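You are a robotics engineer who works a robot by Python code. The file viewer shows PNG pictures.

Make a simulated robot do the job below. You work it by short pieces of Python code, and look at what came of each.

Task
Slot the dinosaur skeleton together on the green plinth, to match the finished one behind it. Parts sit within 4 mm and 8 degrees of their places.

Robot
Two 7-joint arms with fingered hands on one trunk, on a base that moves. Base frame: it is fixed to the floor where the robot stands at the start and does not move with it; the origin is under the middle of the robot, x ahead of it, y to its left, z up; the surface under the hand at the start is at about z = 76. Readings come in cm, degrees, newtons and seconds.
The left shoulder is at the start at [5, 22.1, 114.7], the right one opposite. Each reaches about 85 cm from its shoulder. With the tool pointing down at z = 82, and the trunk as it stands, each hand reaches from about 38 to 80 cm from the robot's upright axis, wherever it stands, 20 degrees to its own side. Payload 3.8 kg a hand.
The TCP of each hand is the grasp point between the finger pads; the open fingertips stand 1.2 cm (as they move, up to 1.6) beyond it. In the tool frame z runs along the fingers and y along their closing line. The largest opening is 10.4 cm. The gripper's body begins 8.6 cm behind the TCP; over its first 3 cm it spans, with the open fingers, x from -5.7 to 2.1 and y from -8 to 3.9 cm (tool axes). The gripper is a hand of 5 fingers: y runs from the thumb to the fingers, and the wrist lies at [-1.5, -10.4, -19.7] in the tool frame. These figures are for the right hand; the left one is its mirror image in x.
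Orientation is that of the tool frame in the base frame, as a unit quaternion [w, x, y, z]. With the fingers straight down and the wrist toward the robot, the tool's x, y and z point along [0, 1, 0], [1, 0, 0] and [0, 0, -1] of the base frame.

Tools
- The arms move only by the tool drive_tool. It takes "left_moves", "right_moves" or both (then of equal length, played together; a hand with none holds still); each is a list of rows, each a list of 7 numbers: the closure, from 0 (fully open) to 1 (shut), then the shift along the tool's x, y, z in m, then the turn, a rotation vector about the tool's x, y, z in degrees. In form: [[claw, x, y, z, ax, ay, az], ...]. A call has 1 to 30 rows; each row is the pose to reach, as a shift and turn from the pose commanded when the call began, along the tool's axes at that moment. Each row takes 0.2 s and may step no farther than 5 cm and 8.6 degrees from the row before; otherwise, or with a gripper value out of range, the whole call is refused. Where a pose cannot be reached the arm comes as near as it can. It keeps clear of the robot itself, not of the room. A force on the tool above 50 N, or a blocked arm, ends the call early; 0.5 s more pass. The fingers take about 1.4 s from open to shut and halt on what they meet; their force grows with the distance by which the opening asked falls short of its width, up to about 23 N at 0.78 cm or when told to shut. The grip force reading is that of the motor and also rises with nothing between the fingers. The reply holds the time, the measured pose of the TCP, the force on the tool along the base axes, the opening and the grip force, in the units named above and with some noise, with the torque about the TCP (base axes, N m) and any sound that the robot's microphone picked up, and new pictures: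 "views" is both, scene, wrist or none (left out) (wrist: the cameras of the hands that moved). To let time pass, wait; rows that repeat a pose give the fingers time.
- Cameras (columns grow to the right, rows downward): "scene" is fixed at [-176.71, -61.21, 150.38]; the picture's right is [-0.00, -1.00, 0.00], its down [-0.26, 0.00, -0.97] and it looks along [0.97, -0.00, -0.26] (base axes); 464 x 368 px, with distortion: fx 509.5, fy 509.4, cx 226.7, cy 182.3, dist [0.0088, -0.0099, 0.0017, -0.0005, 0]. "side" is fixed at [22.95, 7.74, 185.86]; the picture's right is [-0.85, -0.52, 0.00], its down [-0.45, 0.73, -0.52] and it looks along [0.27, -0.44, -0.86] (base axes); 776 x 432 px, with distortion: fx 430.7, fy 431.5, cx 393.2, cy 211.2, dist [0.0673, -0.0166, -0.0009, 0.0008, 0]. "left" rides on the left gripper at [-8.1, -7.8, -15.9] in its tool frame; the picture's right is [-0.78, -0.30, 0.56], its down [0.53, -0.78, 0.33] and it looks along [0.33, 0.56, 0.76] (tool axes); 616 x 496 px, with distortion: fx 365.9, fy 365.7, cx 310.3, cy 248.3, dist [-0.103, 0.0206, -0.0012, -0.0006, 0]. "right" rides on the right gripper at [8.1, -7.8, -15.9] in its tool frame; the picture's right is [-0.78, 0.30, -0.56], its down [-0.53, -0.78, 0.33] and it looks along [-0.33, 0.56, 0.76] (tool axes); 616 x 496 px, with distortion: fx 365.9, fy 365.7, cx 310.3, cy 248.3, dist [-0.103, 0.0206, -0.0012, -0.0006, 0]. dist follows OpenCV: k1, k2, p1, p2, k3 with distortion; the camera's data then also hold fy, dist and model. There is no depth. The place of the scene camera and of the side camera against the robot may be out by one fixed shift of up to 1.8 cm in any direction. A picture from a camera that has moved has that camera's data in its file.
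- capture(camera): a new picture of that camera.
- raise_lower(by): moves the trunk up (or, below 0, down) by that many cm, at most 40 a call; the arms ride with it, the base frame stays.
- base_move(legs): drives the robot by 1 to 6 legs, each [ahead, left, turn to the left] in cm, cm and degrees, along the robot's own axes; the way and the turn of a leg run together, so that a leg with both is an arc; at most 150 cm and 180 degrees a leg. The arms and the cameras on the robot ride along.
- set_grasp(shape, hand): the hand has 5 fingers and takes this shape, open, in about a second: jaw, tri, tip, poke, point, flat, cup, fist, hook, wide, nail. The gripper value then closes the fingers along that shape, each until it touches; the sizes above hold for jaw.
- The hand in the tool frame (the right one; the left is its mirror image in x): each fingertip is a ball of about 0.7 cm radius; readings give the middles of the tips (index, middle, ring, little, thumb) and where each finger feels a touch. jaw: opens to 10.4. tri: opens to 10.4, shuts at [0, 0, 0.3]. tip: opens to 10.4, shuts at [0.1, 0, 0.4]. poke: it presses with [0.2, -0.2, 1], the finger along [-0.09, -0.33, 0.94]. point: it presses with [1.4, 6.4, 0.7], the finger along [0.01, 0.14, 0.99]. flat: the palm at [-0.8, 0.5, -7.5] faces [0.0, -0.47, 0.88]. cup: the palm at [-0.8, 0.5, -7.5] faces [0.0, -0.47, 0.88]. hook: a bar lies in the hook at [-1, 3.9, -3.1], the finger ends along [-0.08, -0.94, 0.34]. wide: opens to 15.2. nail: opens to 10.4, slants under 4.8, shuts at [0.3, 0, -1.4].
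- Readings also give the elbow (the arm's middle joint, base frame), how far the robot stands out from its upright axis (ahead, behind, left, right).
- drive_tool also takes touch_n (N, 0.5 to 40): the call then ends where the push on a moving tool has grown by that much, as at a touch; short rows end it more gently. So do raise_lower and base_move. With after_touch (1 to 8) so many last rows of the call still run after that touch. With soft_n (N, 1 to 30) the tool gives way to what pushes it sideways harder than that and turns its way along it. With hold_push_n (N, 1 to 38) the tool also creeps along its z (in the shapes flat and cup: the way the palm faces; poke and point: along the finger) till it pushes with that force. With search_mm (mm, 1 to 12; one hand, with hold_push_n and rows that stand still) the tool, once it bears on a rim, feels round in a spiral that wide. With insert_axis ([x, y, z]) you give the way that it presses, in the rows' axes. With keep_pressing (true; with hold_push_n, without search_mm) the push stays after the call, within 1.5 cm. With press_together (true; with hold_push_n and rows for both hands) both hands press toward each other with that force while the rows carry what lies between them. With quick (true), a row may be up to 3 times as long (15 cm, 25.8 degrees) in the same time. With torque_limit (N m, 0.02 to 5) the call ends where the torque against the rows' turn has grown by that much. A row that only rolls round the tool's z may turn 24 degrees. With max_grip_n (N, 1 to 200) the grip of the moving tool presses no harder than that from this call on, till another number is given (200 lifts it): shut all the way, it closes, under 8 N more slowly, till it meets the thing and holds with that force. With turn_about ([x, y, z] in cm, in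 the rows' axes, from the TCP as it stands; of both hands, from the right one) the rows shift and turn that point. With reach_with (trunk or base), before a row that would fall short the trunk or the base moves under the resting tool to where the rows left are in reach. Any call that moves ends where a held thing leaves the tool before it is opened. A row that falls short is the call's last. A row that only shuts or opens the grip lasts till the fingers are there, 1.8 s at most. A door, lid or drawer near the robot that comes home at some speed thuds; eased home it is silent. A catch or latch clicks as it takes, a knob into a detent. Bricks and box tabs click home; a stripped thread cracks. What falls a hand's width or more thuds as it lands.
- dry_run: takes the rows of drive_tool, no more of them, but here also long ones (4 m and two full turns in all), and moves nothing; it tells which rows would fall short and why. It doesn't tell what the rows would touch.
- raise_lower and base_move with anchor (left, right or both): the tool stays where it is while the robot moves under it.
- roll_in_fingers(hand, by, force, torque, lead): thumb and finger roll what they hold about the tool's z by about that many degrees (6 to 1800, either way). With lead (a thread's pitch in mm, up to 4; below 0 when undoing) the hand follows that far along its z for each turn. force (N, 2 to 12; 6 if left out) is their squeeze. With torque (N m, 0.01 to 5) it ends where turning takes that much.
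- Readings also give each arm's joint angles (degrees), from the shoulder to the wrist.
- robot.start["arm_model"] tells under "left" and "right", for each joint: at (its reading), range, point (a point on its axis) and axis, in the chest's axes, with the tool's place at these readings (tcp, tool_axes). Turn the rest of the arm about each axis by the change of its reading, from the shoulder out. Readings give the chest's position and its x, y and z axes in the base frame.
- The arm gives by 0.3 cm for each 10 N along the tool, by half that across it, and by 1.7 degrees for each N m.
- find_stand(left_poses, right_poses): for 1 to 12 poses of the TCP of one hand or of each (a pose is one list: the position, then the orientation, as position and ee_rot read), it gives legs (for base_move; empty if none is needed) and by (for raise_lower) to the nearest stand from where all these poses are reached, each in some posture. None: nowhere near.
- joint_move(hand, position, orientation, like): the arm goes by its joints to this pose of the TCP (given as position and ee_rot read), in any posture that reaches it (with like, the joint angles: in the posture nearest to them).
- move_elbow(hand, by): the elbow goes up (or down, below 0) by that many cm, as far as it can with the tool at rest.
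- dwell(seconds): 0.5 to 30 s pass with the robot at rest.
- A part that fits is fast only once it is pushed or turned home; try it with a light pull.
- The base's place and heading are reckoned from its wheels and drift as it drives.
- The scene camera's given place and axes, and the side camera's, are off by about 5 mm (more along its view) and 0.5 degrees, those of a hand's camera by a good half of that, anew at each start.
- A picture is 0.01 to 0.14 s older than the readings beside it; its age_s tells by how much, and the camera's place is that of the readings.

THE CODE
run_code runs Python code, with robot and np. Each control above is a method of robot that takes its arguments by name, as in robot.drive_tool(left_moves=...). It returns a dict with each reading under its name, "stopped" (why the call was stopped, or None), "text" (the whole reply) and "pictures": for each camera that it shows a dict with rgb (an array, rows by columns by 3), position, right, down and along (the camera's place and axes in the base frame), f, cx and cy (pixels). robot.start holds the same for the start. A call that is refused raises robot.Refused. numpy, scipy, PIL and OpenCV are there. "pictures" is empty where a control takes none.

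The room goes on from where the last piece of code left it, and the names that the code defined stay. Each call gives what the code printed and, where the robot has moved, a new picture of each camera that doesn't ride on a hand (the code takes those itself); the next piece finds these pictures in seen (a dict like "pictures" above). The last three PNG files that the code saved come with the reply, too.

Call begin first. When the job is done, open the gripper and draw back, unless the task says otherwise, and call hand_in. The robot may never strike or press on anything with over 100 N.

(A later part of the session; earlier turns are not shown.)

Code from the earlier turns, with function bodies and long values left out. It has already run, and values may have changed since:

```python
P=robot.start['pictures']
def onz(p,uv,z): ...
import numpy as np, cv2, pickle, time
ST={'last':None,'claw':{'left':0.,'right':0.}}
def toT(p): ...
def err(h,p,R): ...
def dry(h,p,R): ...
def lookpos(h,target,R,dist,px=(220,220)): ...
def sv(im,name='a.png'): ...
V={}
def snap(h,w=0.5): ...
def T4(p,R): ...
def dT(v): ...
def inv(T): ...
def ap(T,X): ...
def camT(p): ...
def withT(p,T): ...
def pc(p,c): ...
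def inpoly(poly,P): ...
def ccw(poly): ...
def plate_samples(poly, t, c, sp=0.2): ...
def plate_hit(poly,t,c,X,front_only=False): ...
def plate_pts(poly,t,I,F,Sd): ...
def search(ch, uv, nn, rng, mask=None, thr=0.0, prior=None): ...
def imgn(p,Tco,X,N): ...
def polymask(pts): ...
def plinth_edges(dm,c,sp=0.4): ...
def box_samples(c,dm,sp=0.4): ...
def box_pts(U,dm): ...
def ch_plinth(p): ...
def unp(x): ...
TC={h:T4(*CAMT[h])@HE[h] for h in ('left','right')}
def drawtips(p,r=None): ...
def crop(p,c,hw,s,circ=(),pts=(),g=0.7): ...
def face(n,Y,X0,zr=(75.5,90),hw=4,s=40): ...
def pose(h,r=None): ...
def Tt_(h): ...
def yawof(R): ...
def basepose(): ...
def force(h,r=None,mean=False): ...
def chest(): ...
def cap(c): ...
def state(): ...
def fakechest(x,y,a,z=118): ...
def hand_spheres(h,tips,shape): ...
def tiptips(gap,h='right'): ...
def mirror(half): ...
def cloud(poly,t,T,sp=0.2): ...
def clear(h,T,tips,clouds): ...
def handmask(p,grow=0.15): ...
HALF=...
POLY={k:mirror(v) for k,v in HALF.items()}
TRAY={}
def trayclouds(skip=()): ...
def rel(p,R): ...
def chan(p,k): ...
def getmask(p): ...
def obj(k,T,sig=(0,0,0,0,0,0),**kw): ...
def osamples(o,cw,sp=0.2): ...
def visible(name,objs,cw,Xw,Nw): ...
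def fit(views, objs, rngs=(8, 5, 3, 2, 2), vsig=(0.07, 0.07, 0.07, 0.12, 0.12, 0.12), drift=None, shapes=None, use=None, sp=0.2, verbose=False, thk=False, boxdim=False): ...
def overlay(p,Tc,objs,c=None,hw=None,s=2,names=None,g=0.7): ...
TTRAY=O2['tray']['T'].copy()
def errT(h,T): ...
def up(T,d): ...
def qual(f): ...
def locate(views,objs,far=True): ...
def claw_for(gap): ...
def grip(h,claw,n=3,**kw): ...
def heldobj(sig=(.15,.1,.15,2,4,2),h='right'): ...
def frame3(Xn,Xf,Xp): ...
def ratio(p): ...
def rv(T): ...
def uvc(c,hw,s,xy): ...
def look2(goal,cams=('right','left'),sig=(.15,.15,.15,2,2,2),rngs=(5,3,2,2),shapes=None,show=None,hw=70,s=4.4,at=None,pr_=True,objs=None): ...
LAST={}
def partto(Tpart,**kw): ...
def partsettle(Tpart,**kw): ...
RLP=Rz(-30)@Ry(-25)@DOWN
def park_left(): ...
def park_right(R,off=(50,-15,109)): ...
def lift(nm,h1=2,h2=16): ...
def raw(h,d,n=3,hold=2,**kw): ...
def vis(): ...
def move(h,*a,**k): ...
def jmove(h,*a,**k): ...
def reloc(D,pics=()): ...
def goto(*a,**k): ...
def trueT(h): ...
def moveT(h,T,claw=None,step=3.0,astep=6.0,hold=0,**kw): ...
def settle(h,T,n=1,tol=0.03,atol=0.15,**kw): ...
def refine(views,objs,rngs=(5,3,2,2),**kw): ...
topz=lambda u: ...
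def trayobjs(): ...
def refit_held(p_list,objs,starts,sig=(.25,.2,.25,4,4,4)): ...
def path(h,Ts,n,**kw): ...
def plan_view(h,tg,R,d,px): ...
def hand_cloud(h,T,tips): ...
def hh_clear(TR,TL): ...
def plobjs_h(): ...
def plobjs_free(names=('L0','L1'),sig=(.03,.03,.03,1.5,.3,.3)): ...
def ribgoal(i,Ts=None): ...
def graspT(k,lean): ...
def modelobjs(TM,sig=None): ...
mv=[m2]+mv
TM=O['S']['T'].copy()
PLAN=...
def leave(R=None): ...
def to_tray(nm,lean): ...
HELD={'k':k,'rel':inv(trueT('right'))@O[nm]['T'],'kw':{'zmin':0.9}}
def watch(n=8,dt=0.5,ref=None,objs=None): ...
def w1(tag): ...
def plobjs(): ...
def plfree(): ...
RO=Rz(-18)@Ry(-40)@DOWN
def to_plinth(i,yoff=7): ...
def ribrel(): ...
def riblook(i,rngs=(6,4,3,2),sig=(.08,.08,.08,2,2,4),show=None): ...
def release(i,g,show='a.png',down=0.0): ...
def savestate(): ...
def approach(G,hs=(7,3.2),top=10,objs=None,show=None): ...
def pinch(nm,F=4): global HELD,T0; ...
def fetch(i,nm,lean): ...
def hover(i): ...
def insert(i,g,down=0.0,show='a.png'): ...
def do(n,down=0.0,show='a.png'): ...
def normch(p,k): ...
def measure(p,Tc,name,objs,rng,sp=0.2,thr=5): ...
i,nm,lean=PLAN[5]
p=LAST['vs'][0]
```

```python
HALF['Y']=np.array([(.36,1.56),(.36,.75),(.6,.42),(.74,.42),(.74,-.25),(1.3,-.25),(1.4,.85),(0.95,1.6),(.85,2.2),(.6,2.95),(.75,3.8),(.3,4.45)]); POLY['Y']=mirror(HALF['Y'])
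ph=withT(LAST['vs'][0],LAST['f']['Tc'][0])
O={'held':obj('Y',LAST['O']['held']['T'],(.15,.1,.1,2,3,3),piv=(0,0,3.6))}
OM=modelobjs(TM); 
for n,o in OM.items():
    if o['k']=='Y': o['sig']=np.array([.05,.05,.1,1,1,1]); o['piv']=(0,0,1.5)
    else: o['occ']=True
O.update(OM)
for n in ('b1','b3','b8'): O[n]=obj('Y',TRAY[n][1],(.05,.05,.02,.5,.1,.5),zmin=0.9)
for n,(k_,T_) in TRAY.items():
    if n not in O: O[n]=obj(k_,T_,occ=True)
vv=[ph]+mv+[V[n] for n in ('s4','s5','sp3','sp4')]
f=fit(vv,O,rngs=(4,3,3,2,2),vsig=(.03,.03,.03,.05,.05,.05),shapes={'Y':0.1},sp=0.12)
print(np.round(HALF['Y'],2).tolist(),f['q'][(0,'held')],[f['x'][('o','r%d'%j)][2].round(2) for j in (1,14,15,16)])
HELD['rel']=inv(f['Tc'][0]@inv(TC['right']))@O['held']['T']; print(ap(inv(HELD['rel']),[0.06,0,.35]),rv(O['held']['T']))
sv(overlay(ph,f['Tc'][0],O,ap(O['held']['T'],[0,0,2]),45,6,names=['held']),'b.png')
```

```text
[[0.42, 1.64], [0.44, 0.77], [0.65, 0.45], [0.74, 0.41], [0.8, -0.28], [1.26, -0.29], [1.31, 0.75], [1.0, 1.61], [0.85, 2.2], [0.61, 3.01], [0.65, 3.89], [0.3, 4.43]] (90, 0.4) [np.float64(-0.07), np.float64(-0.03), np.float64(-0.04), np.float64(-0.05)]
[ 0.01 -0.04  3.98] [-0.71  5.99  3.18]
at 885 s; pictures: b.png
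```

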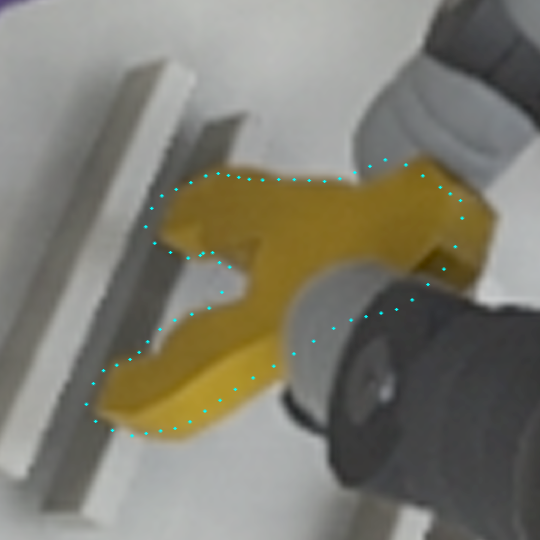

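```python
_measure2=measure
def measure(p,Tc,name,objs,rng,sp=0.2,thr=5):
    if 'only' in objs[name] and p.get('id')!=objs[name]['only']: return None
    return _measure2(p,Tc,name,objs,rng,sp,thr)
HALF['Y']=np.array([(.36,1.56),(.36,.75),(.6,.42),(.74,.42),(.74,-.25),(1.3,-.25),(1.4,.85),(0.95,1.6),(.85,2.2),(.6,2.95),(.75,3.8),(.3,4.45)]); POLY['Y']=mirror(HALF['Y'])
ph['id']='h'
O['held']=obj('Y',LAST['O']['held']['T'],(.15,.1,.08,2,3,3),piv=(0,0,3.6),only='h')
for n,o in modelobjs(TM).items(): O[n]['T']=o['T']
for n in ('b1','b3','b8'): O[n]['T']=TRAY[n][1].copy()
f=fit(vv,O,rngs=(4,3,3,2,2),vsig=(.03,.03,.03,.05,.05,.05),shapes={'Y':0.08},sp=0.12)
print(np.round(HALF['Y'],2).tolist(),f['q'][(0,'held')],[f['x'][('o','r%d'%j)][2].round(2) for j in (1,14,15,16)])
HELD['rel']=inv(f['Tc'][0]@inv(TC['right']))@O['held']['T']; print(ap(inv(HELD['rel']),[0.06,0,.35]),rv(O['held']['T']))
sv(overlay(ph,f['Tc'][0],O,ap(O['held']['T'],[0,0,2]),45,6,names=['held']),'b.png')
```

```text
[[0.39, 1.63], [0.42, 0.76], [0.65, 0.46], [0.76, 0.42], [0.76, -0.28], [1.28, -0.27], [1.32, 0.79], [1.01, 1.62], [0.86, 2.21], [0.61, 2.99], [0.66, 3.88], [0.3, 4.43]] (82, 0.89) [np.float64(-0.08), np.float64(-0.04), np.float64(-0.05), np.float64(-0.05)]
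[0.16 0.03 3.6 ] [1.   4.36 3.1 ]
at 885 s; pictures: b.png
```

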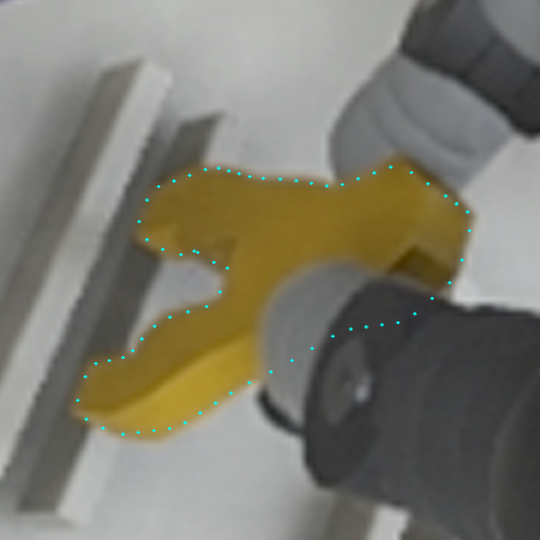

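```python
g=hover(i); insert(i,g,down=0.05)
```

```text
carried [[0.17, 0.19, 0.32], None, None, None, [-0.01, -1.08, 0.32]] 4.0
locate: good 0.73 n 674 shift [-0.12 -0.48  0.  ] yaw 0.44
  rib 1 off [-0.04  0.16  7.04] rot [-0.02  0.85 -1.04] q [(51, 0.92), (41, 0.59)] [(155, 0.77), (309, 0.49)] sd [0.05 0.05 0.05] S [-0.02 -0.01  0.01 -0.55 -0.04 -0.02]
  rib 1 off [-0.06  0.02  3.02] rot [-0.26  0.38 -1.89] q [(51, 0.84), (40, 0.42)] [(116, 0.78), (314, 0.42)] sd [0.05 0.05 0.05] S [-0.01 -0.01  0.   -0.21 -0.05  0.01]
  rib 1 off [ 0.02 -0.01  2.37] rot [-0.69 -0.62 -0.09] q [(47, 0.81), (37, 0.51)] [(128, 0.74), (314, 0.45)] sd [0.05 0.04 0.05] S [-0.02 -0.01  0.   -0.32 -0.04 -0.01]
  rib 1 off [-0.05 -0.02  1.32] rot [-1.37  0.64 -0.72] q [(40, 0.95), (30, 0.67)] [(116, 0.72), (313, 0.41)] sd [0.06 0.04 0.05] S [-0.02 -0.01  0.01 -0.14 -0.05  0.04]
  rib 1 off [ 0.06 -0.02  0.58] rot [-1.09 -0.49  0.21] q [(29, 0.97), (29, 0.55)] [(116, 0.76), (308, 0.45)] sd [0.06 0.04 0.06] S [-0.02 -0.    0.02 -0.6  -0.07 -0.01]
  rib 1 off [ 0.03 -0.04  0.19] rot [-0.58 -0.22 -0.47] q [(27, 0.93), (25, 0.44)] [(113, 0.81), (297, 0.4)] sd [0.06 0.04 0.06] S [ 0.   -0.03  0.03 -1.32 -0.07 -0.09]
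  PLACED 1 Y off [-0.02  0.04 -0.09] rot [-0.71  0.08 -2.15] [(56, 0.98), (48, 0.46)] spine [-0.07  0.01  0.03] [ 1.66 -0.07  0.09]
at 927 s; pictures: scene, side, a.png
```

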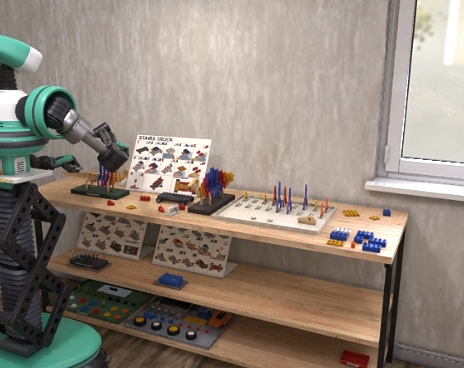

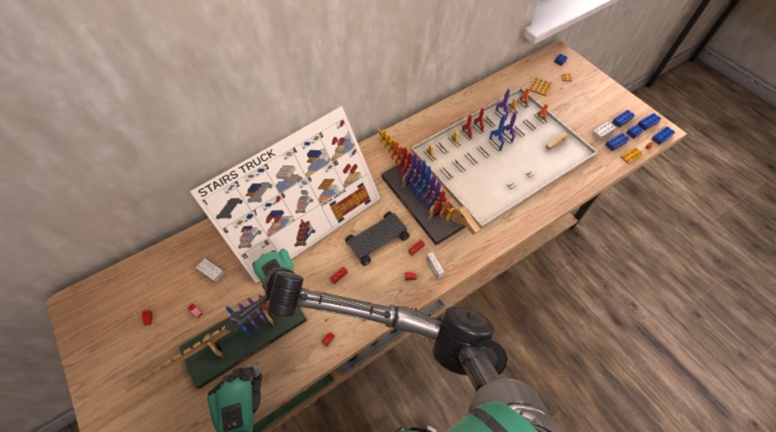

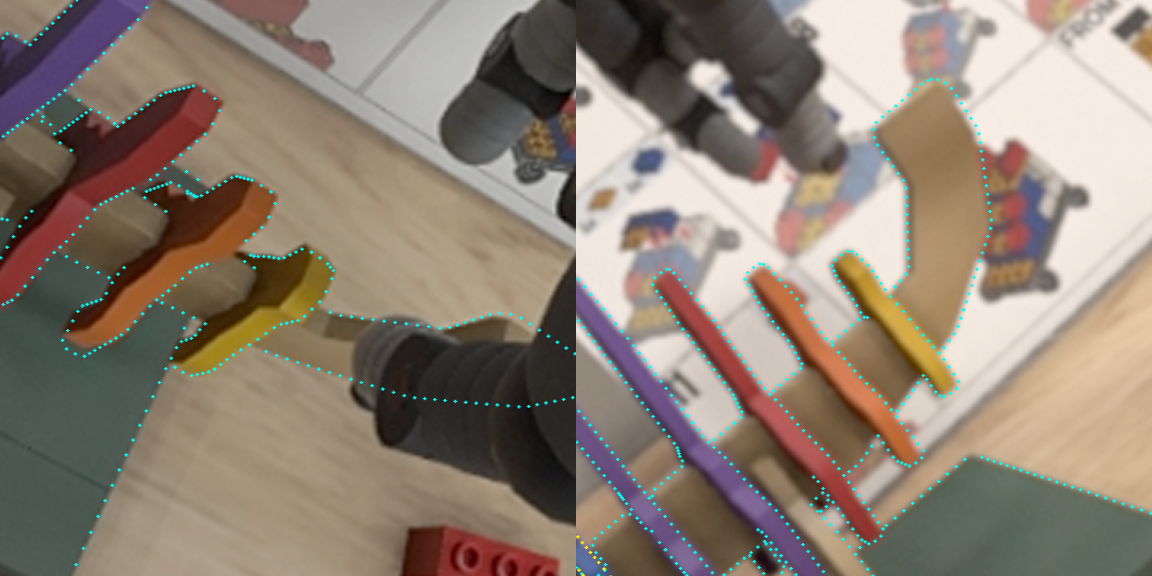

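```python
print(onz(toT(P['left']),[(260,305),(250,400),(243,480)],0)); print(onz(toT(P['scene']),[(5,272),(40,268)],0),ST['last']['stands out'])
i,nm,lean=PLAN[6]
fetch(i,nm,lean); state()
p=LAST['vs'][0]; sv(overlay(p,LAST['f']['Tc'][0],LAST['O'],s=1.3))
```

```text
[[ 61.58 136.37   0.  ]
 [ 24.57 136.13  -0.  ]
 [ -3.31 135.46   0.  ]]
[[ 93.84 143.99   0.  ]
 [108.88 127.07   0.  ]] [61.4, 38.3, 35.9, 38.7]
locate: good 0.7 n 243 shift [-0.37  0.73  0.  ] yaw -0.31
Traceback (most recent call last):
  File "code84", line 4, in <module>
    fetch(i,nm,lean); state()
    ~~~~~^^^^^^^^^^^
  File "code76", line 33, in fetch
    G=to_tray(nm,lean); approach(G); pinch(nm)
                        ~~~~~~~~^^^
  File "code76", line 10, in approach
    if qual(f)[1]<0.6: raise RuntimeError('poor fit %s'%(qual(f),))
                       ^^^^^^^^^^^^^^^^^^^^^^^^^^^^^^^^^^^^^^^^^^^^
RuntimeError: poor fit (108, 0.51)
at 946 s; pictures: scene, side
```

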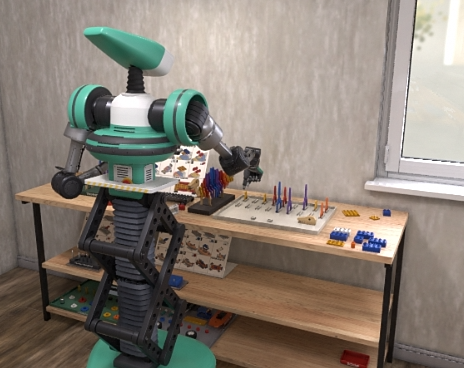

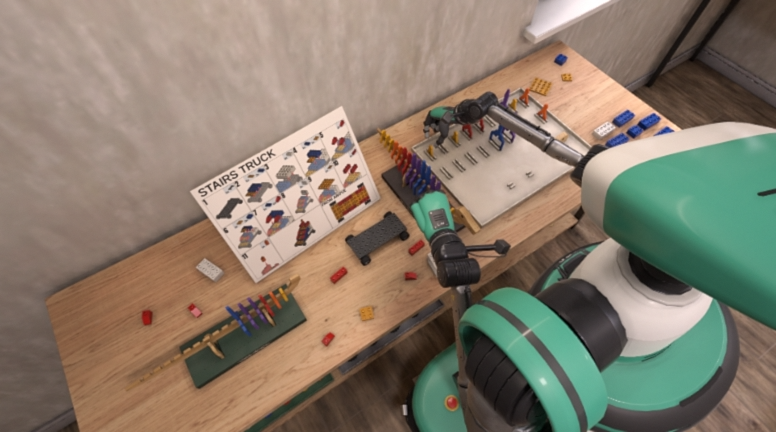

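```python
def trayobjs():
    o={n:obj(k,T,zmin=1.0 if k not in 'SK' else -1) for n,(k,T) in TRAY.items()}; o['tray']=obj('tray',TTRAY,w=0.3)
    if pose('right')[0][1]>-58:
        for n,m in modelobjs(TM).items(): m['w']=0.3; o['m'+n]=m
    return o
p=snap('right'); O=trayobjs(); f=refine([p],O,rngs=(6,4,3,2)); print(qual(f),f['x'],{k[1]:v for k,v in f['q'].items()}); state()
sv(overlay(p,f['Tc'][0],O,s=1.7))
```

```text
(799, 0.59) {('v', 0): array([ 0.2 ,  0.04, -0.25,  0.09,  0.1 , -0.36])} {'b1': (25, 0.56), 'b3': (28, 0.86), 'b4': (14, 0.57), 'tray': (51, 0.25), 'mS': (65, 0.4), 'mr7': (26, 0.15), 'mr8': (44, 0.7), 'mr9': (61, 0.9), 'mr10': (71, 0.69), 'mr11': (101, 0.56), 'mr12': (68, 0.74), 'mr13': (62, 0.6), 'mr14': (38, 0.89), 'mr15': (42, 0.83), 'mr16': (47, 0.7), 'mL1': (56, 0.07)}
t 946.1 base [ 16.51 -24.78   0.89] chest [ 15.08 -25.   125.06] trunk [-32.2, 13.5]
left [ 56.86 -18.43 101.88] z [ 0.61 -0.2  -0.77] y [ 0.73 -0.23  0.64] gap 9.61 gf 0.0 F [-1.12  0.01 -0.5 ] J [-19.  14. -23. 144. -10. -42.  13.] elb [10.81  2.98 97.3 ]
right [ 83.44 -39.97  83.92] z [-0.01  0.28 -0.96] y [1.   0.02 0.  ] gap 2.87 gf 0.0 F [0.05 0.13 0.1 ] J [ 46.  16. -30.  52.  38. -49.  14.] elb [ 41.07 -52.92 106.48]
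at 946 s; pictures: scene, side, a.png
```

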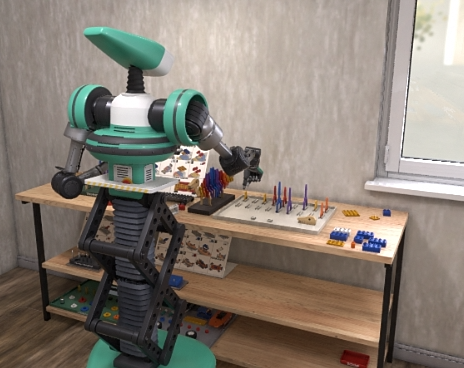

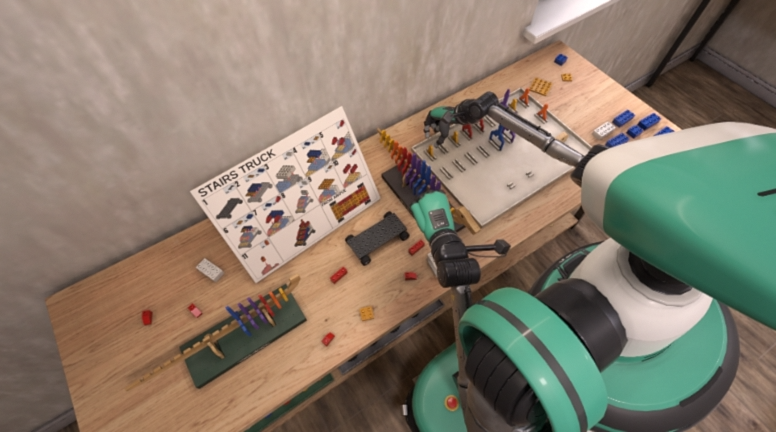

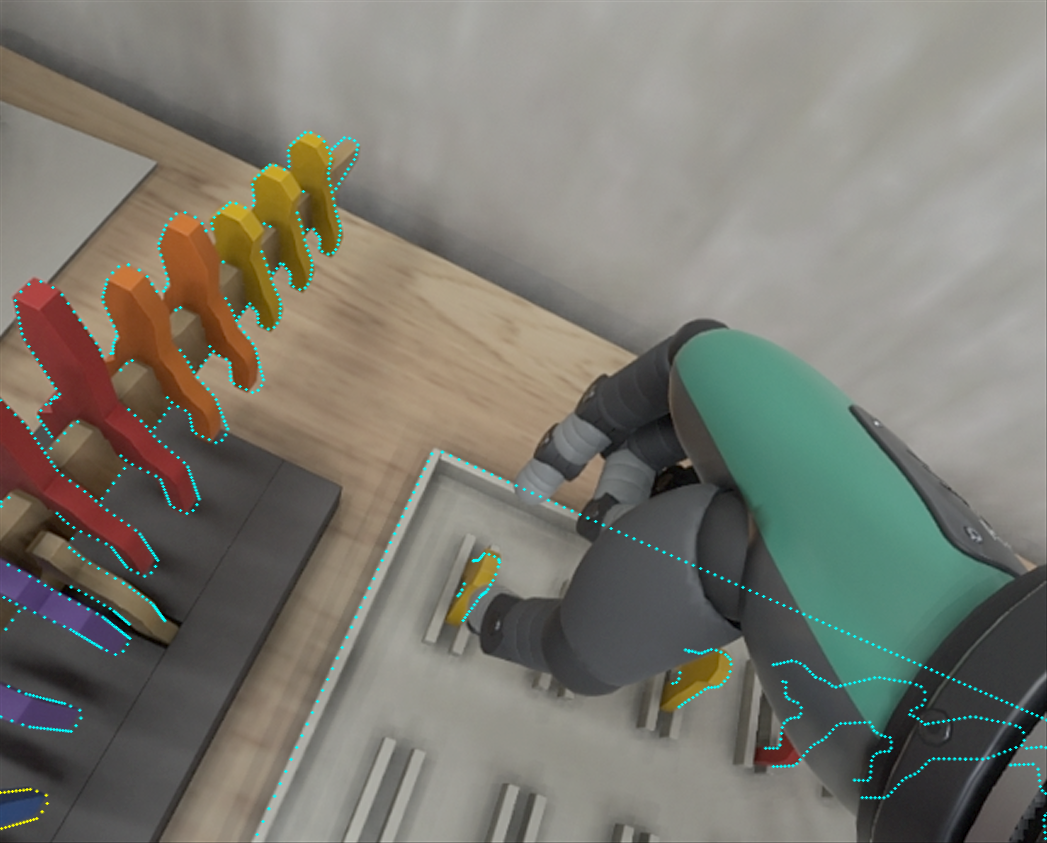

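```python
pt,Rt=rel([42,28,106],RLP); print(dry('left',pt,Rt))
r=move('left',pt,Rt); print(r['text'][:100]); state()
p=snap('right'); O=trayobjs(); O[nm]['sig']=np.array([.15,.15,.05,.5,.1,.5]); f=refine([p],O,rngs=(6,4,3,2)); print(f['x'],f['q'][(0,nm)])
sv(overlay(p,f['Tc'][0],O,ap(O[nm]['T'],[0,0,3]),40,7))
```

```text
left hand would fall short: row 1, 2, 3 (row 1: joint 4 at its end (1 is at the shoulder); short by 7.3 cm and 6.0 degrees; another posture of the arm reaches the last pose; with reach_with the robot looks for a place from which the rows are in reach)
left fingertips at the last pose, as now bent (base frame): [[53.1, -21.0, 111.0], [54.3, -20.1, 110.9], [55.4, -18.8, 111.3], [56.3, -18.0, 111.7], [54.1, -24.9, 108.5]]
time_s: 946.6
left_position: [44.64, -42.37, 101.8]
left_ee_rot: [0.315, 0.865, 0.368, 0.133]
left_c
t 946.6 base [ 16.51 -24.78   0.89] chest [ 15.08 -24.99 125.06] trunk [-32.2, 13.5]
left [ 57.07 -18.13 101.8 ] z [ 0.61 -0.2  -0.77] y [ 0.73 -0.23  0.64] gap 9.61 gf 0.1 F [-0.26  0.99  0.4 ] J [-19.  14. -22. 144.  -9. -42.  13.] elb [10.52  2.95 97.03]
right [ 83.46 -39.95  83.94] z [-0.01  0.28 -0.96] y [1.   0.02 0.  ] gap 2.87 gf 0.0 F [0.   0.22 0.9 ] J [ 46.  16. -30.  52.  38. -49.  14.] elb [ 41.07 -52.92 106.48]
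{('v', 0): array([ 0.19,  0.03, -0.24,  0.06,  0.07, -0.34]), ('o', 'b1'): array([ 0.13, -0.01,  0.01, -0.06,  0.  ,  0.01])} (25, 0.96)
at 947 s; pictures: scene, side, a.png
```

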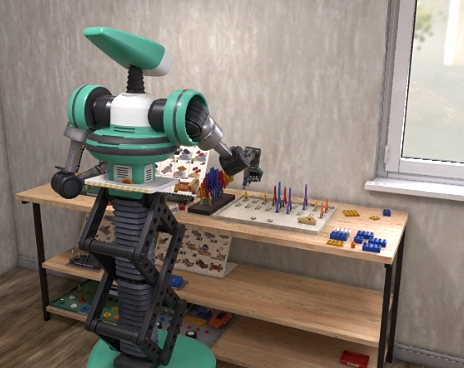

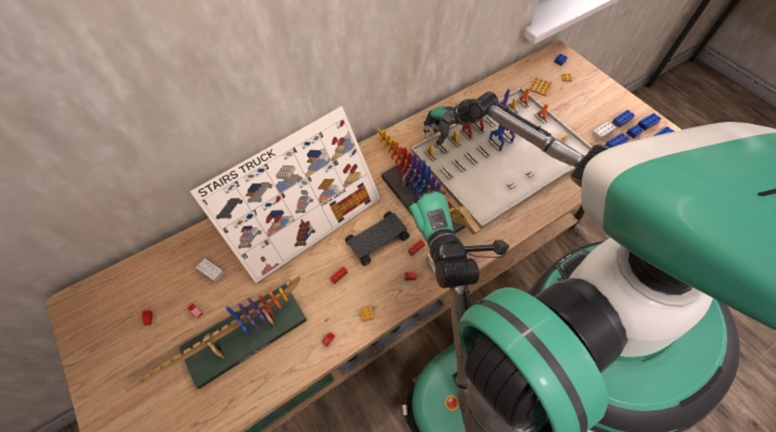

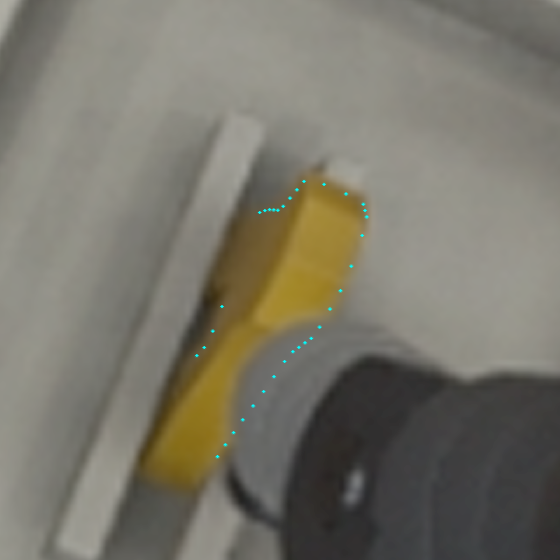

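```python
def park_left():
    p,R=pose('left'); pt,Rt=rel([48,20,103],RO)
    if np.linalg.norm(p-pt)>2:
        if p[2]<98: move('left',rel([45,10,99],RO)[0],Rt)
        move('left',pt,Rt)
    if np.linalg.norm(pose('left')[0]-pt)>2.5: raise RuntimeError('left not parked')
move('left',*rel([47,8,102],RO)); park_left()
p=snap('right'); O=trayobjs(); O[nm]['sig']=np.array([.15,.15,.05,.5,.1,.5]); f=refine([p],O,rngs=(6,4,3,2)); print(f['x'],f['q'][(0,nm)])
TRAY[nm][1]=T4(O[nm]['T'][:3,3],TRAY[nm][1][:3,:3]); G=TRAY[nm][1]@graspT('Y',lean)
settle('right',up(G,3.2)); r=moveT('right',G,step=0.7,touch_n=4)
p=snap('right'); O=trayobjs(); O[nm]['sig']=np.array([.1,.1,.05,.5,.1,.5]); f=refine([p],O); print(f['x'],f['q'].get((0,nm)),settle('right',G,touch_n=4))
pinch(nm); state()
p=LAST['vs'][0]; sv(overlay(p,LAST['f']['Tc'][0],LAST['O'],ap(LAST['O']['held']['T'],[0,0,2]),45,6))
```

```text
{('v', 0): array([ 0.19,  0.05, -0.24,  0.08,  0.07, -0.34]), ('o', 'b1'): array([ 0.13, -0.01,  0.01, -0.08,  0.  ,  0.02])} (25, 0.96)
{('v', 0): array([ 0.32, -0.08, -0.14, -0.15,  0.09, -0.17]), ('o', 'b1'): array([ 0.04, -0.01,  0.01,  0.17,  0.  ,  0.07])} (37, 1.0) (array([0.04, 0.01, 0.09]), array([-0.03,  0.01,  0.23]))
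 pinched [0.15, 1.03, 0.41] [0.02, -1.37, 0.28] [[0.01, 0.52, 0.27], None, None, None, [0.12, -0.81, 0.25]] 4.1 [ 0.03 -0.04  0.01  0.37  0.02  0.03] (6, 0.67)
 lifted [1.79 0.   1.9 ] pinch at [0.02 0.12 3.62] (24, 0.71)
 lifted [1.24 0.09 3.28] pinch at [0.01 0.11 3.62] (24, 0.75)
t 962.1 base [ 16.51 -24.78   0.89] chest [ 15.08 -25.   125.06] trunk [-32.2, 13.5]
left [ 64.08  -4.13 102.94] z [ 0.61 -0.19 -0.77] y [ 0.74 -0.23  0.64] gap 9.61 gf 0.1 F [ 0.36  0.85 -1.8 ] J [-12.  36.   2. 134.  27. -36.  12.] elb [ 15.39  14.71 101.78]
right [ 83.45 -39.73  81.88] z [-0.01  0.28 -0.96] y [1.   0.03 0.  ] gap 0.9 gf 3.8 F [-0.   -0.22  0.4 ] J [ 47.  14. -30.  48.  39. -46.  11.] elb [ 40.86 -52.49 105.97]
at 962 s; pictures: scene, side, a.png
```

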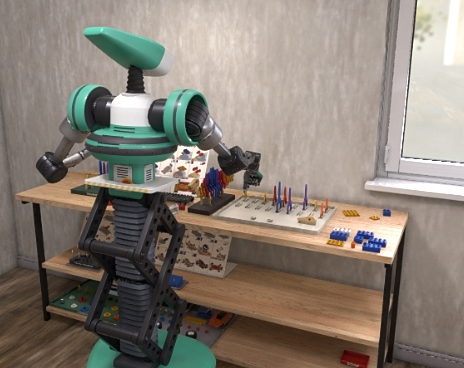

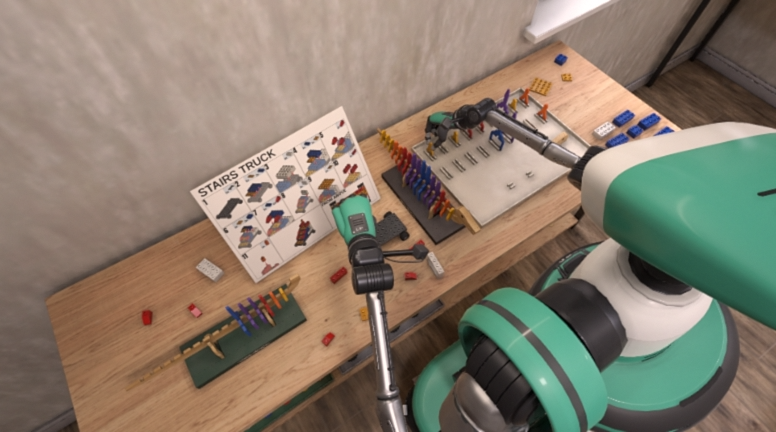

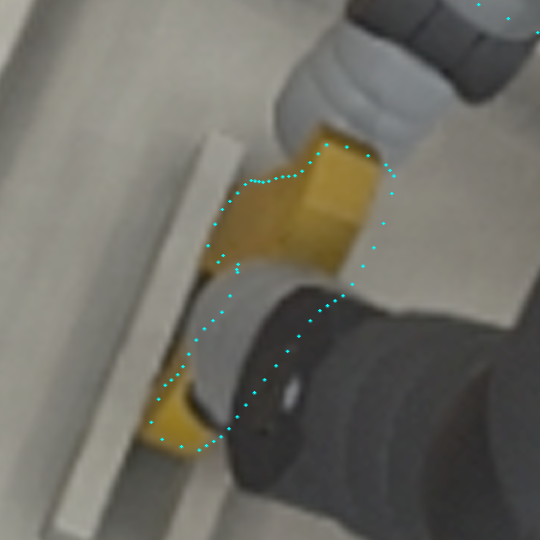

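```python
def to_plinth(i,yoff=7):
    T=trueT('right'); r=moveT('right',up(T,109-T[2,3]),step=2,touch_n=6)
    if r['stopped']: raise RuntimeError('lift stopped')
    Rh=pose('right')[1]; move('right',rel([48,-10,109],np.eye(3))[0],Rh,step=2)
    g=ribgoal(i); goto(6.5,g[1,3]+yoff,0); t=ST['last'].get('right_touch'); print(' carried',t and (t[0],t[4]),ST['last']['right_finger_force'])
    pl=lookpos('left',[63,g[1,3],86],RO,35,(440,200))
    move('left',pl+[1,5,7],RO); move('left',pl,RO); p=snap('left'); locate([p],plobjs())
    return g
g=hover(i)
r=partto(up(g,3.0),step=0.8,astep=1.5,touch_n=2.5,hold=1); g,d,a=riblook(i)
sv(np.hstack([overlay(p,Tc,LAST['O'],ap(g,[0,-1,3]),100,3.2) for p,Tc in zip(LAST['vs'],LAST['f']['Tc'])])); state()
```

```text
carried ([0.09, 0.63, 0.24], [0.12, -0.81, 0.24]) 4.1
locate: good 0.66 n 297 shift [ 0.19 -0.56  0.  ] yaw 0.34
  rib 16 off [-0.05  0.2   7.09] rot [ 0.76  0.64 -1.54] q [(21, 0.71), (39, 0.67)] [(133, 0.67), (295, 0.56)] sd [0.06 0.06 0.05] S [-0.06 -0.03 -0.    0.02  0.04 -0.02]
  rib 16 off [-0.02  0.03  3.04] rot [-1.38  0.4  -0.05] q [(26, 0.77), (39, 0.72)] [(66, 0.76), (292, 0.61)] sd [0.06 0.05 0.05] S [-0.07 -0.04  0.   -0.27  0.11 -0.06]
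t 993.5 base [ 7.21 56.83  0.73] chest [  5.52  56.97 125.11] trunk [-32.2, 13.5]
left [49.98 64.   90.22] z [ 0.62 -0.19 -0.76] y [ 0.73 -0.24  0.65] gap 9.61 gf 0.1 F [ 0.58  1.3  -0.1 ] J [-21.  10. -18. 123.  -5. -20.   6.] elb [-0.01 83.36 97.38]
right [62.34 50.85 89.7 ] z [ 0.02  0.24 -0.97] y [ 1.   -0.01  0.02] gap 0.78 gf 3.8 F [ 0.72 -0.09  0.2 ] J [ 33.  23. -38.  96.  21. -68.  46.] elb [ 25.89  25.52 102.21]
at 994 s; pictures: scene, side, a.png
```

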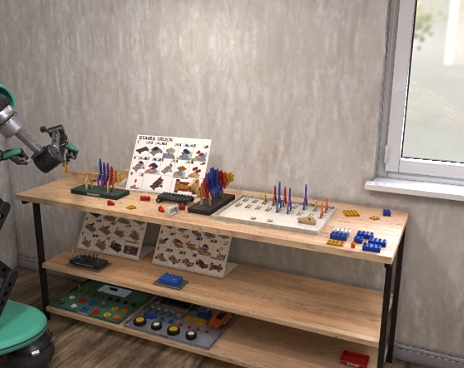

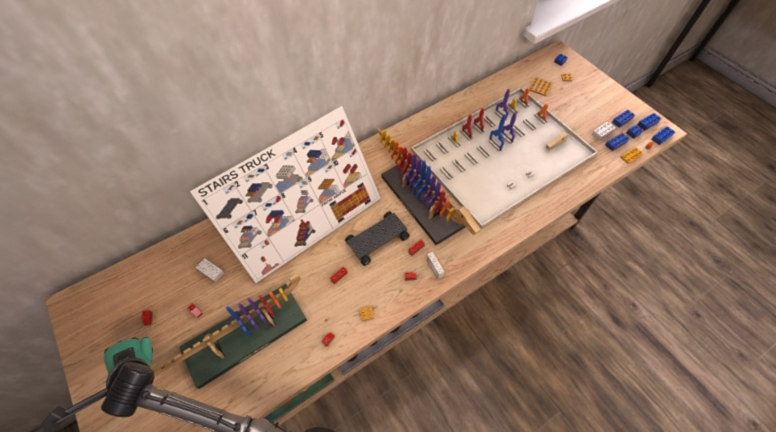

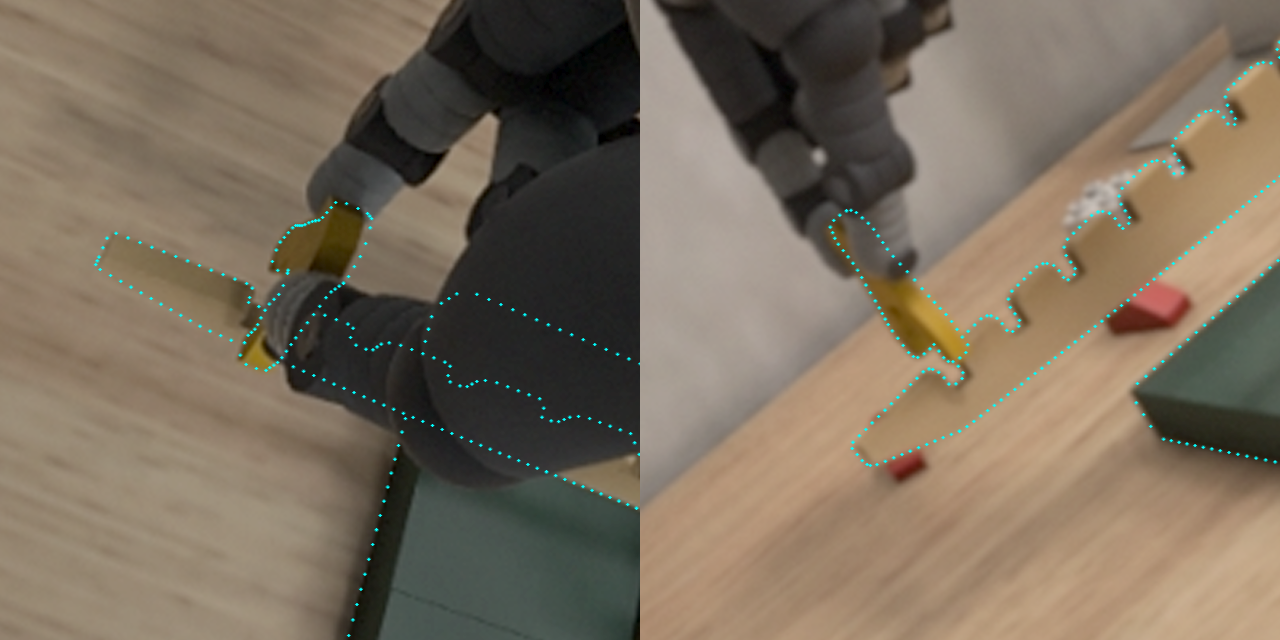

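```python
insert(i,g,down=0.1)
```

```text
rib 16 off [-0.07  0.01  3.  ] rot [-1.25  1.22 -0.39] q [(26, 0.81), (41, 0.68)] [(68, 0.76), (292, 0.62)] sd [0.06 0.04 0.06] S [-0.06 -0.04  0.   -0.42  0.09 -0.07]
  rib 16 off [ 0.04 -0.03  2.36] rot [-0.34 -0.23  0.37] q [(26, 0.81), (36, 0.83)] [(64, 0.77), (289, 0.61)] sd [0.06 0.04 0.05] S [-0.04 -0.04  0.01 -0.35  0.1  -0.  ]
  rib 16 off [0.04 0.05 1.33] rot [-0.06 -0.16  0.53] q [(23, 0.83), (30, 0.77)] [(55, 0.87), (279, 0.64)] sd [0.06 0.04 0.06] S [-0.05 -0.04 -0.   -0.41  0.12  0.01]
  rib 16 off [ 0.04 -0.02  0.52] rot [-0.81 -0.04 -1.94] q [(19, 1.0), (26, 0.69)] [(45, 0.84), (274, 0.61)] sd [0.07 0.04 0.06] S [-0.04 -0.03  0.01 -0.43  0.1   0.07]
  rib 16 off [ 0.02 -0.03  0.18] rot [-0.05 -0.48  0.3 ] q [(17, 0.88), (29, 0.76)] [(48, 0.88), (272, 0.63)] sd [0.06 0.04 0.05] S [-0.03 -0.03  0.01 -0.47  0.11  0.11]
  PLACED 16 Y off [ 0.03 -0.06 -0.01] rot [-0.92  0.22 -1.  ] [(45, 0.87), (55, 0.76)] spine [-0.09 -0.02  0.04] [ 1.74 -0.01  0.19]
at 1007 s; pictures: scene, side, a.png
```

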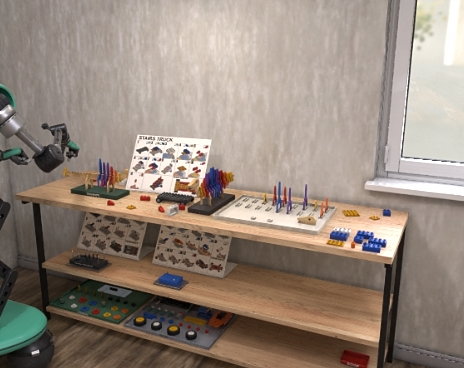

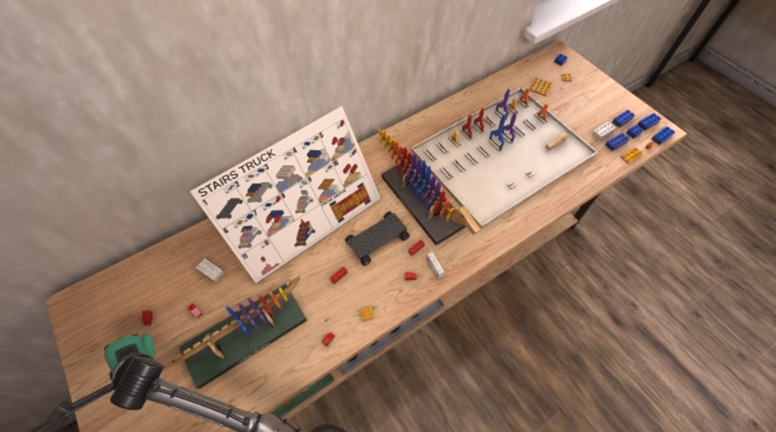

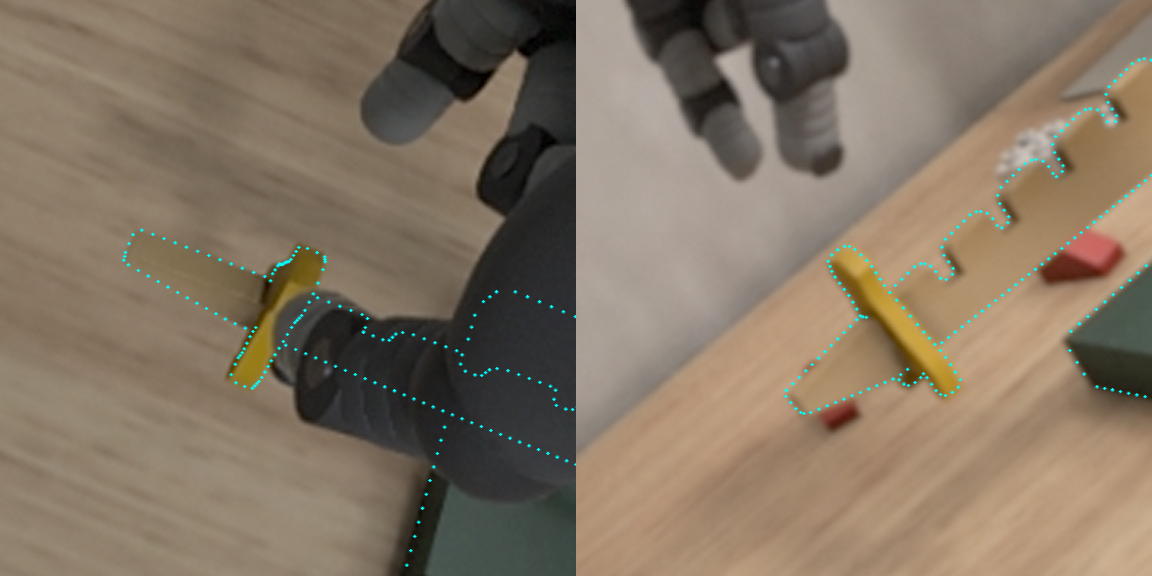

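```python
def approach_rib(nm,lean,hs=(7,3.2),top=10):
    k=TRAY[nm][0]; g=graspT(k,lean); G=TRAY[nm][1]@g
    moveT('right',up(G,top))
    for d in hs+(0,):
        r=moveT('right',up(G,d),step=1.5 if d else 0.7,touch_n=4)
        if r['stopped']: raise RuntimeError('touched')
        p=snap('right'); O=trayobjs(); O[nm]['sig']=np.array([.08,.08,.03,.3,.1,.3]); f=refine([p],O); q=f['q'].get((0,nm),(0,0))
        if qual(f)[1]<0.45 or (q[0]>15 and q[1]<0.55): raise RuntimeError('poor fit %s %s'%(qual(f),q))
        if q[0]>15: G=T4(O[nm]['T'][:3,3],TRAY[nm][1][:3,:3])@g
        e=settle('right',up(G,d),tol=0.04,atol=.3,**({'touch_n':4} if d==0 else {}))
    print(' at grasp',qual(f),q,f['x'][('o',nm)][:3],*e)
    TRAY[nm][1]=G@inv(g)
def fetch(i,nm,lean):
    leave(); grip('right',0.71,1)
    to_tray(nm,lean); approach_rib(nm,lean); pinch(nm)
do(7,down=0.1)
```

```text
== rib 15 b3
locate: good 0.87 n 566 shift [0.16 0.74 0.  ] yaw -0.01
 at grasp (301, 0.82) (44, 0.86) [0.06 0.02 0.  ] [-0.13  0.09  0.01] [-0.4   0.14 -0.06]
 pinched [0.17, 0.86, 0.49] [-0.08, -1.45, 0.35] [[0.12, 0.55, 0.36], None, None, None, [0.0, -0.8, 0.2]] 4.2 [-0.03 -0.17  0.05  1.    0.67  0.27] (21, 0.9)
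 lifted [ 3.09  0.84 -1.54] pinch at [-0.03 -0.11  3.61] (58, 0.91)
 lifted [ 2.87  2.16 -0.53] pinch at [-0.07 -0.1   3.6 ] (58, 0.91)
 carried ([0.0, 0.6, 0.37], [0.03, -0.64, 0.36]) 3.8
locate: good 0.62 n 403 shift [-0.38 -0.08  0.  ] yaw 0.12
  rib 15 off [-0.1   0.11  7.04] rot [-0.22  2.28 -1.18] q [(56, 0.89), (39, 0.77)] [(243, 0.84), (309, 0.65)] sd [0.05 0.05 0.04] S [-0.    0.01 -0.02 -0.3   0.01 -0.07]
  rib 15 off [0.03 0.14 3.  ] rot [-0.57  0.3   0.11] q [(57, 0.89), (39, 0.79)] [(177, 0.85), (305, 0.62)] sd [0.05 0.04 0.04] S [-0.02 -0.   -0.02 -0.4   0.08 -0.1 ]
  rib 15 off [ 0.01 -0.11  2.38] rot [-1.35 -0.32 -0.14] q [(55, 0.8), (36, 0.81)] [(157, 0.85), (298, 0.63)] sd [0.05 0.04 0.04] S [-0.   -0.02 -0.02 -0.27  0.09 -0.08]
  rib 15 off [-0.02 -0.    2.33] rot [-0.24  0.16  0.01] q [(53, 0.79), (34, 0.85)] [(150, 0.81), (300, 0.62)] sd [0.05 0.04 0.04] S [-0.01 -0.02 -0.03 -0.12  0.08 -0.07]
  rib 15 off [-0.01  0.06  1.33] rot [ 0.69  0.28 -0.22] q [(42, 0.86), (28, 0.75)] [(138, 0.8), (297, 0.59)] sd [0.05 0.04 0.04] S [-0.02 -0.02 -0.03  0.36  0.08 -0.06]
  rib 15 off [-0.02 -0.04  0.54] rot [-0.53 -0.02 -0.9 ] q [(34, 0.85), (22, 0.68)] [(117, 0.74), (287, 0.59)] sd [0.05 0.04 0.05] S [-0.01 -0.02 -0.02  0.52  0.02 -0.1 ]
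  rib 15 off [-0.03 -0.    0.17] rot [0.01 0.38 0.08] q [(34, 0.68), (22, 0.77)] [(114, 0.75), (287, 0.6)] sd [0.05 0.05 0.05] S [-0.   -0.03 -0.01  0.51  0.03 -0.08]
  PLACED 15 Y off [-0.05 -0.02  0.07] rot [-0.15  0.29 -1.83] [(60, 0.92), (53, 0.74)] spine [-0.1  -0.02  0.03] [1.55 0.07 0.03]
at 1085 s; pictures: scene, side, a.png
```

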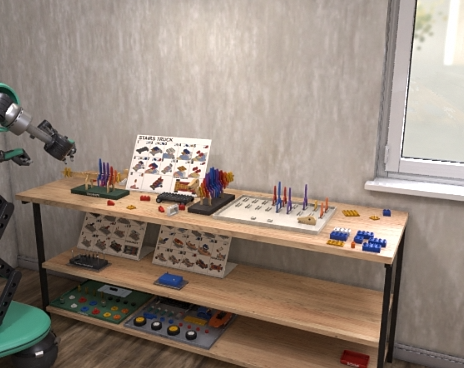

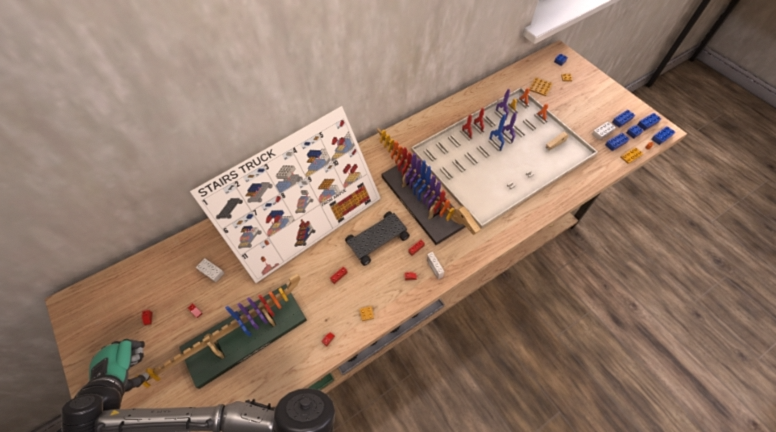

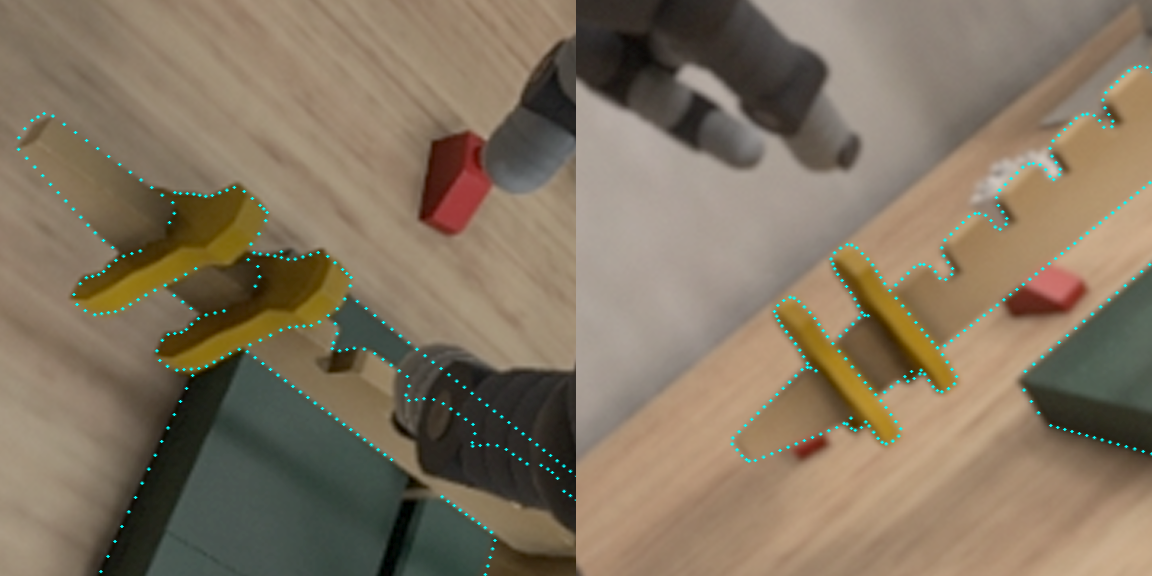

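```python
do(8,down=0.08)
```

```text
== rib 14 b8
locate: good 0.97 n 336 shift [ 0.53 -0.03  0.  ] yaw 0.04
 at grasp (411, 0.81) (44, 0.91) [-0.   -0.03  0.  ] [-0.11  0.   -0.05] [-0.21 -0.21  0.23]
 pinched [0.05, 1.13, 0.39] [0.04, -0.96, 0.26] [[0.13, 0.89, 0.42], None, None, None, [0.01, -0.42, 0.23]] 3.9 [ 0.13 -0.01  0.02  0.62  0.27 -0.22] (16, 0.31)
 lifted [ 0.76 -0.86  0.43] pinch at [-0.07  0.02  3.65] (52, 0.62)
 lifted [ 0.4  -1.11  1.41] pinch at [-0.12  0.01  3.62] (50, 0.66)
 carried ([0.11, 0.82, 0.33], [0.08, -0.4, 0.25]) 4.5
locate: good 0.65 n 456 shift [ 0.08 -0.38  0.  ] yaw 0.33
  rib 14 off [0.1  0.17 7.06] rot [ 0.46 -0.45 -2.54] q [(50, 0.56), (39, 0.62)] [(182, 0.77), (305, 0.61)] sd [0.06 0.05 0.05] S [-0.01  0.    0.01  0.1  -0.04  0.07]
  rib 14 off [-0.03  0.04  3.1 ] rot [-1.18  1.4   2.08] q [(50, 0.56), (38, 0.74)] [(161, 0.84), (301, 0.65)] sd [0.06 0.04 0.04] S [-0.01 -0.    0.01  0.35  0.02  0.03]
  rib 14 off [-0.02 -0.02  2.38] rot [-0.72  1.97 -0.13] q [(48, 0.71), (35, 0.77)] [(134, 0.72), (297, 0.62)] sd [0.06 0.04 0.05] S [0.01 0.01 0.01 0.3  0.   0.01]
  rib 14 off [0.01 0.02 1.35] rot [-0.11  1.05 -0.41] q [(43, 0.77), (29, 0.69)] [(115, 0.69), (296, 0.64)] sd [0.06 0.04 0.05] S [ 0.02  0.01  0.01  0.25  0.01 -0.02]
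  rib 14 off [-0.02 -0.01  0.58] rot [-0.37  0.6   0.4 ] q [(33, 0.82), (26, 0.69)] [(97, 0.7), (286, 0.63)] sd [0.06 0.04 0.06] S [ 0.02 -0.    0.02 -0.12  0.03 -0.03]
  rib 14 off [-0.05  0.02  0.18] rot [ 0.52  0.65 -0.41] q [(32, 0.75), (21, 0.76)] [(86, 0.67), (284, 0.64)] sd [0.06 0.05 0.05] S [ 0.02 -0.    0.02 -0.12  0.07 -0.06]
  PLACED 14 Y off [ 0.   -0.04  0.05] rot [-0.32  0.35 -0.56] [(59, 0.98), (49, 0.69)] spine [-0.08 -0.03  0.05] [ 1.58  0.03 -0.  ]
at 1162 s; pictures: scene, side, a.png
```

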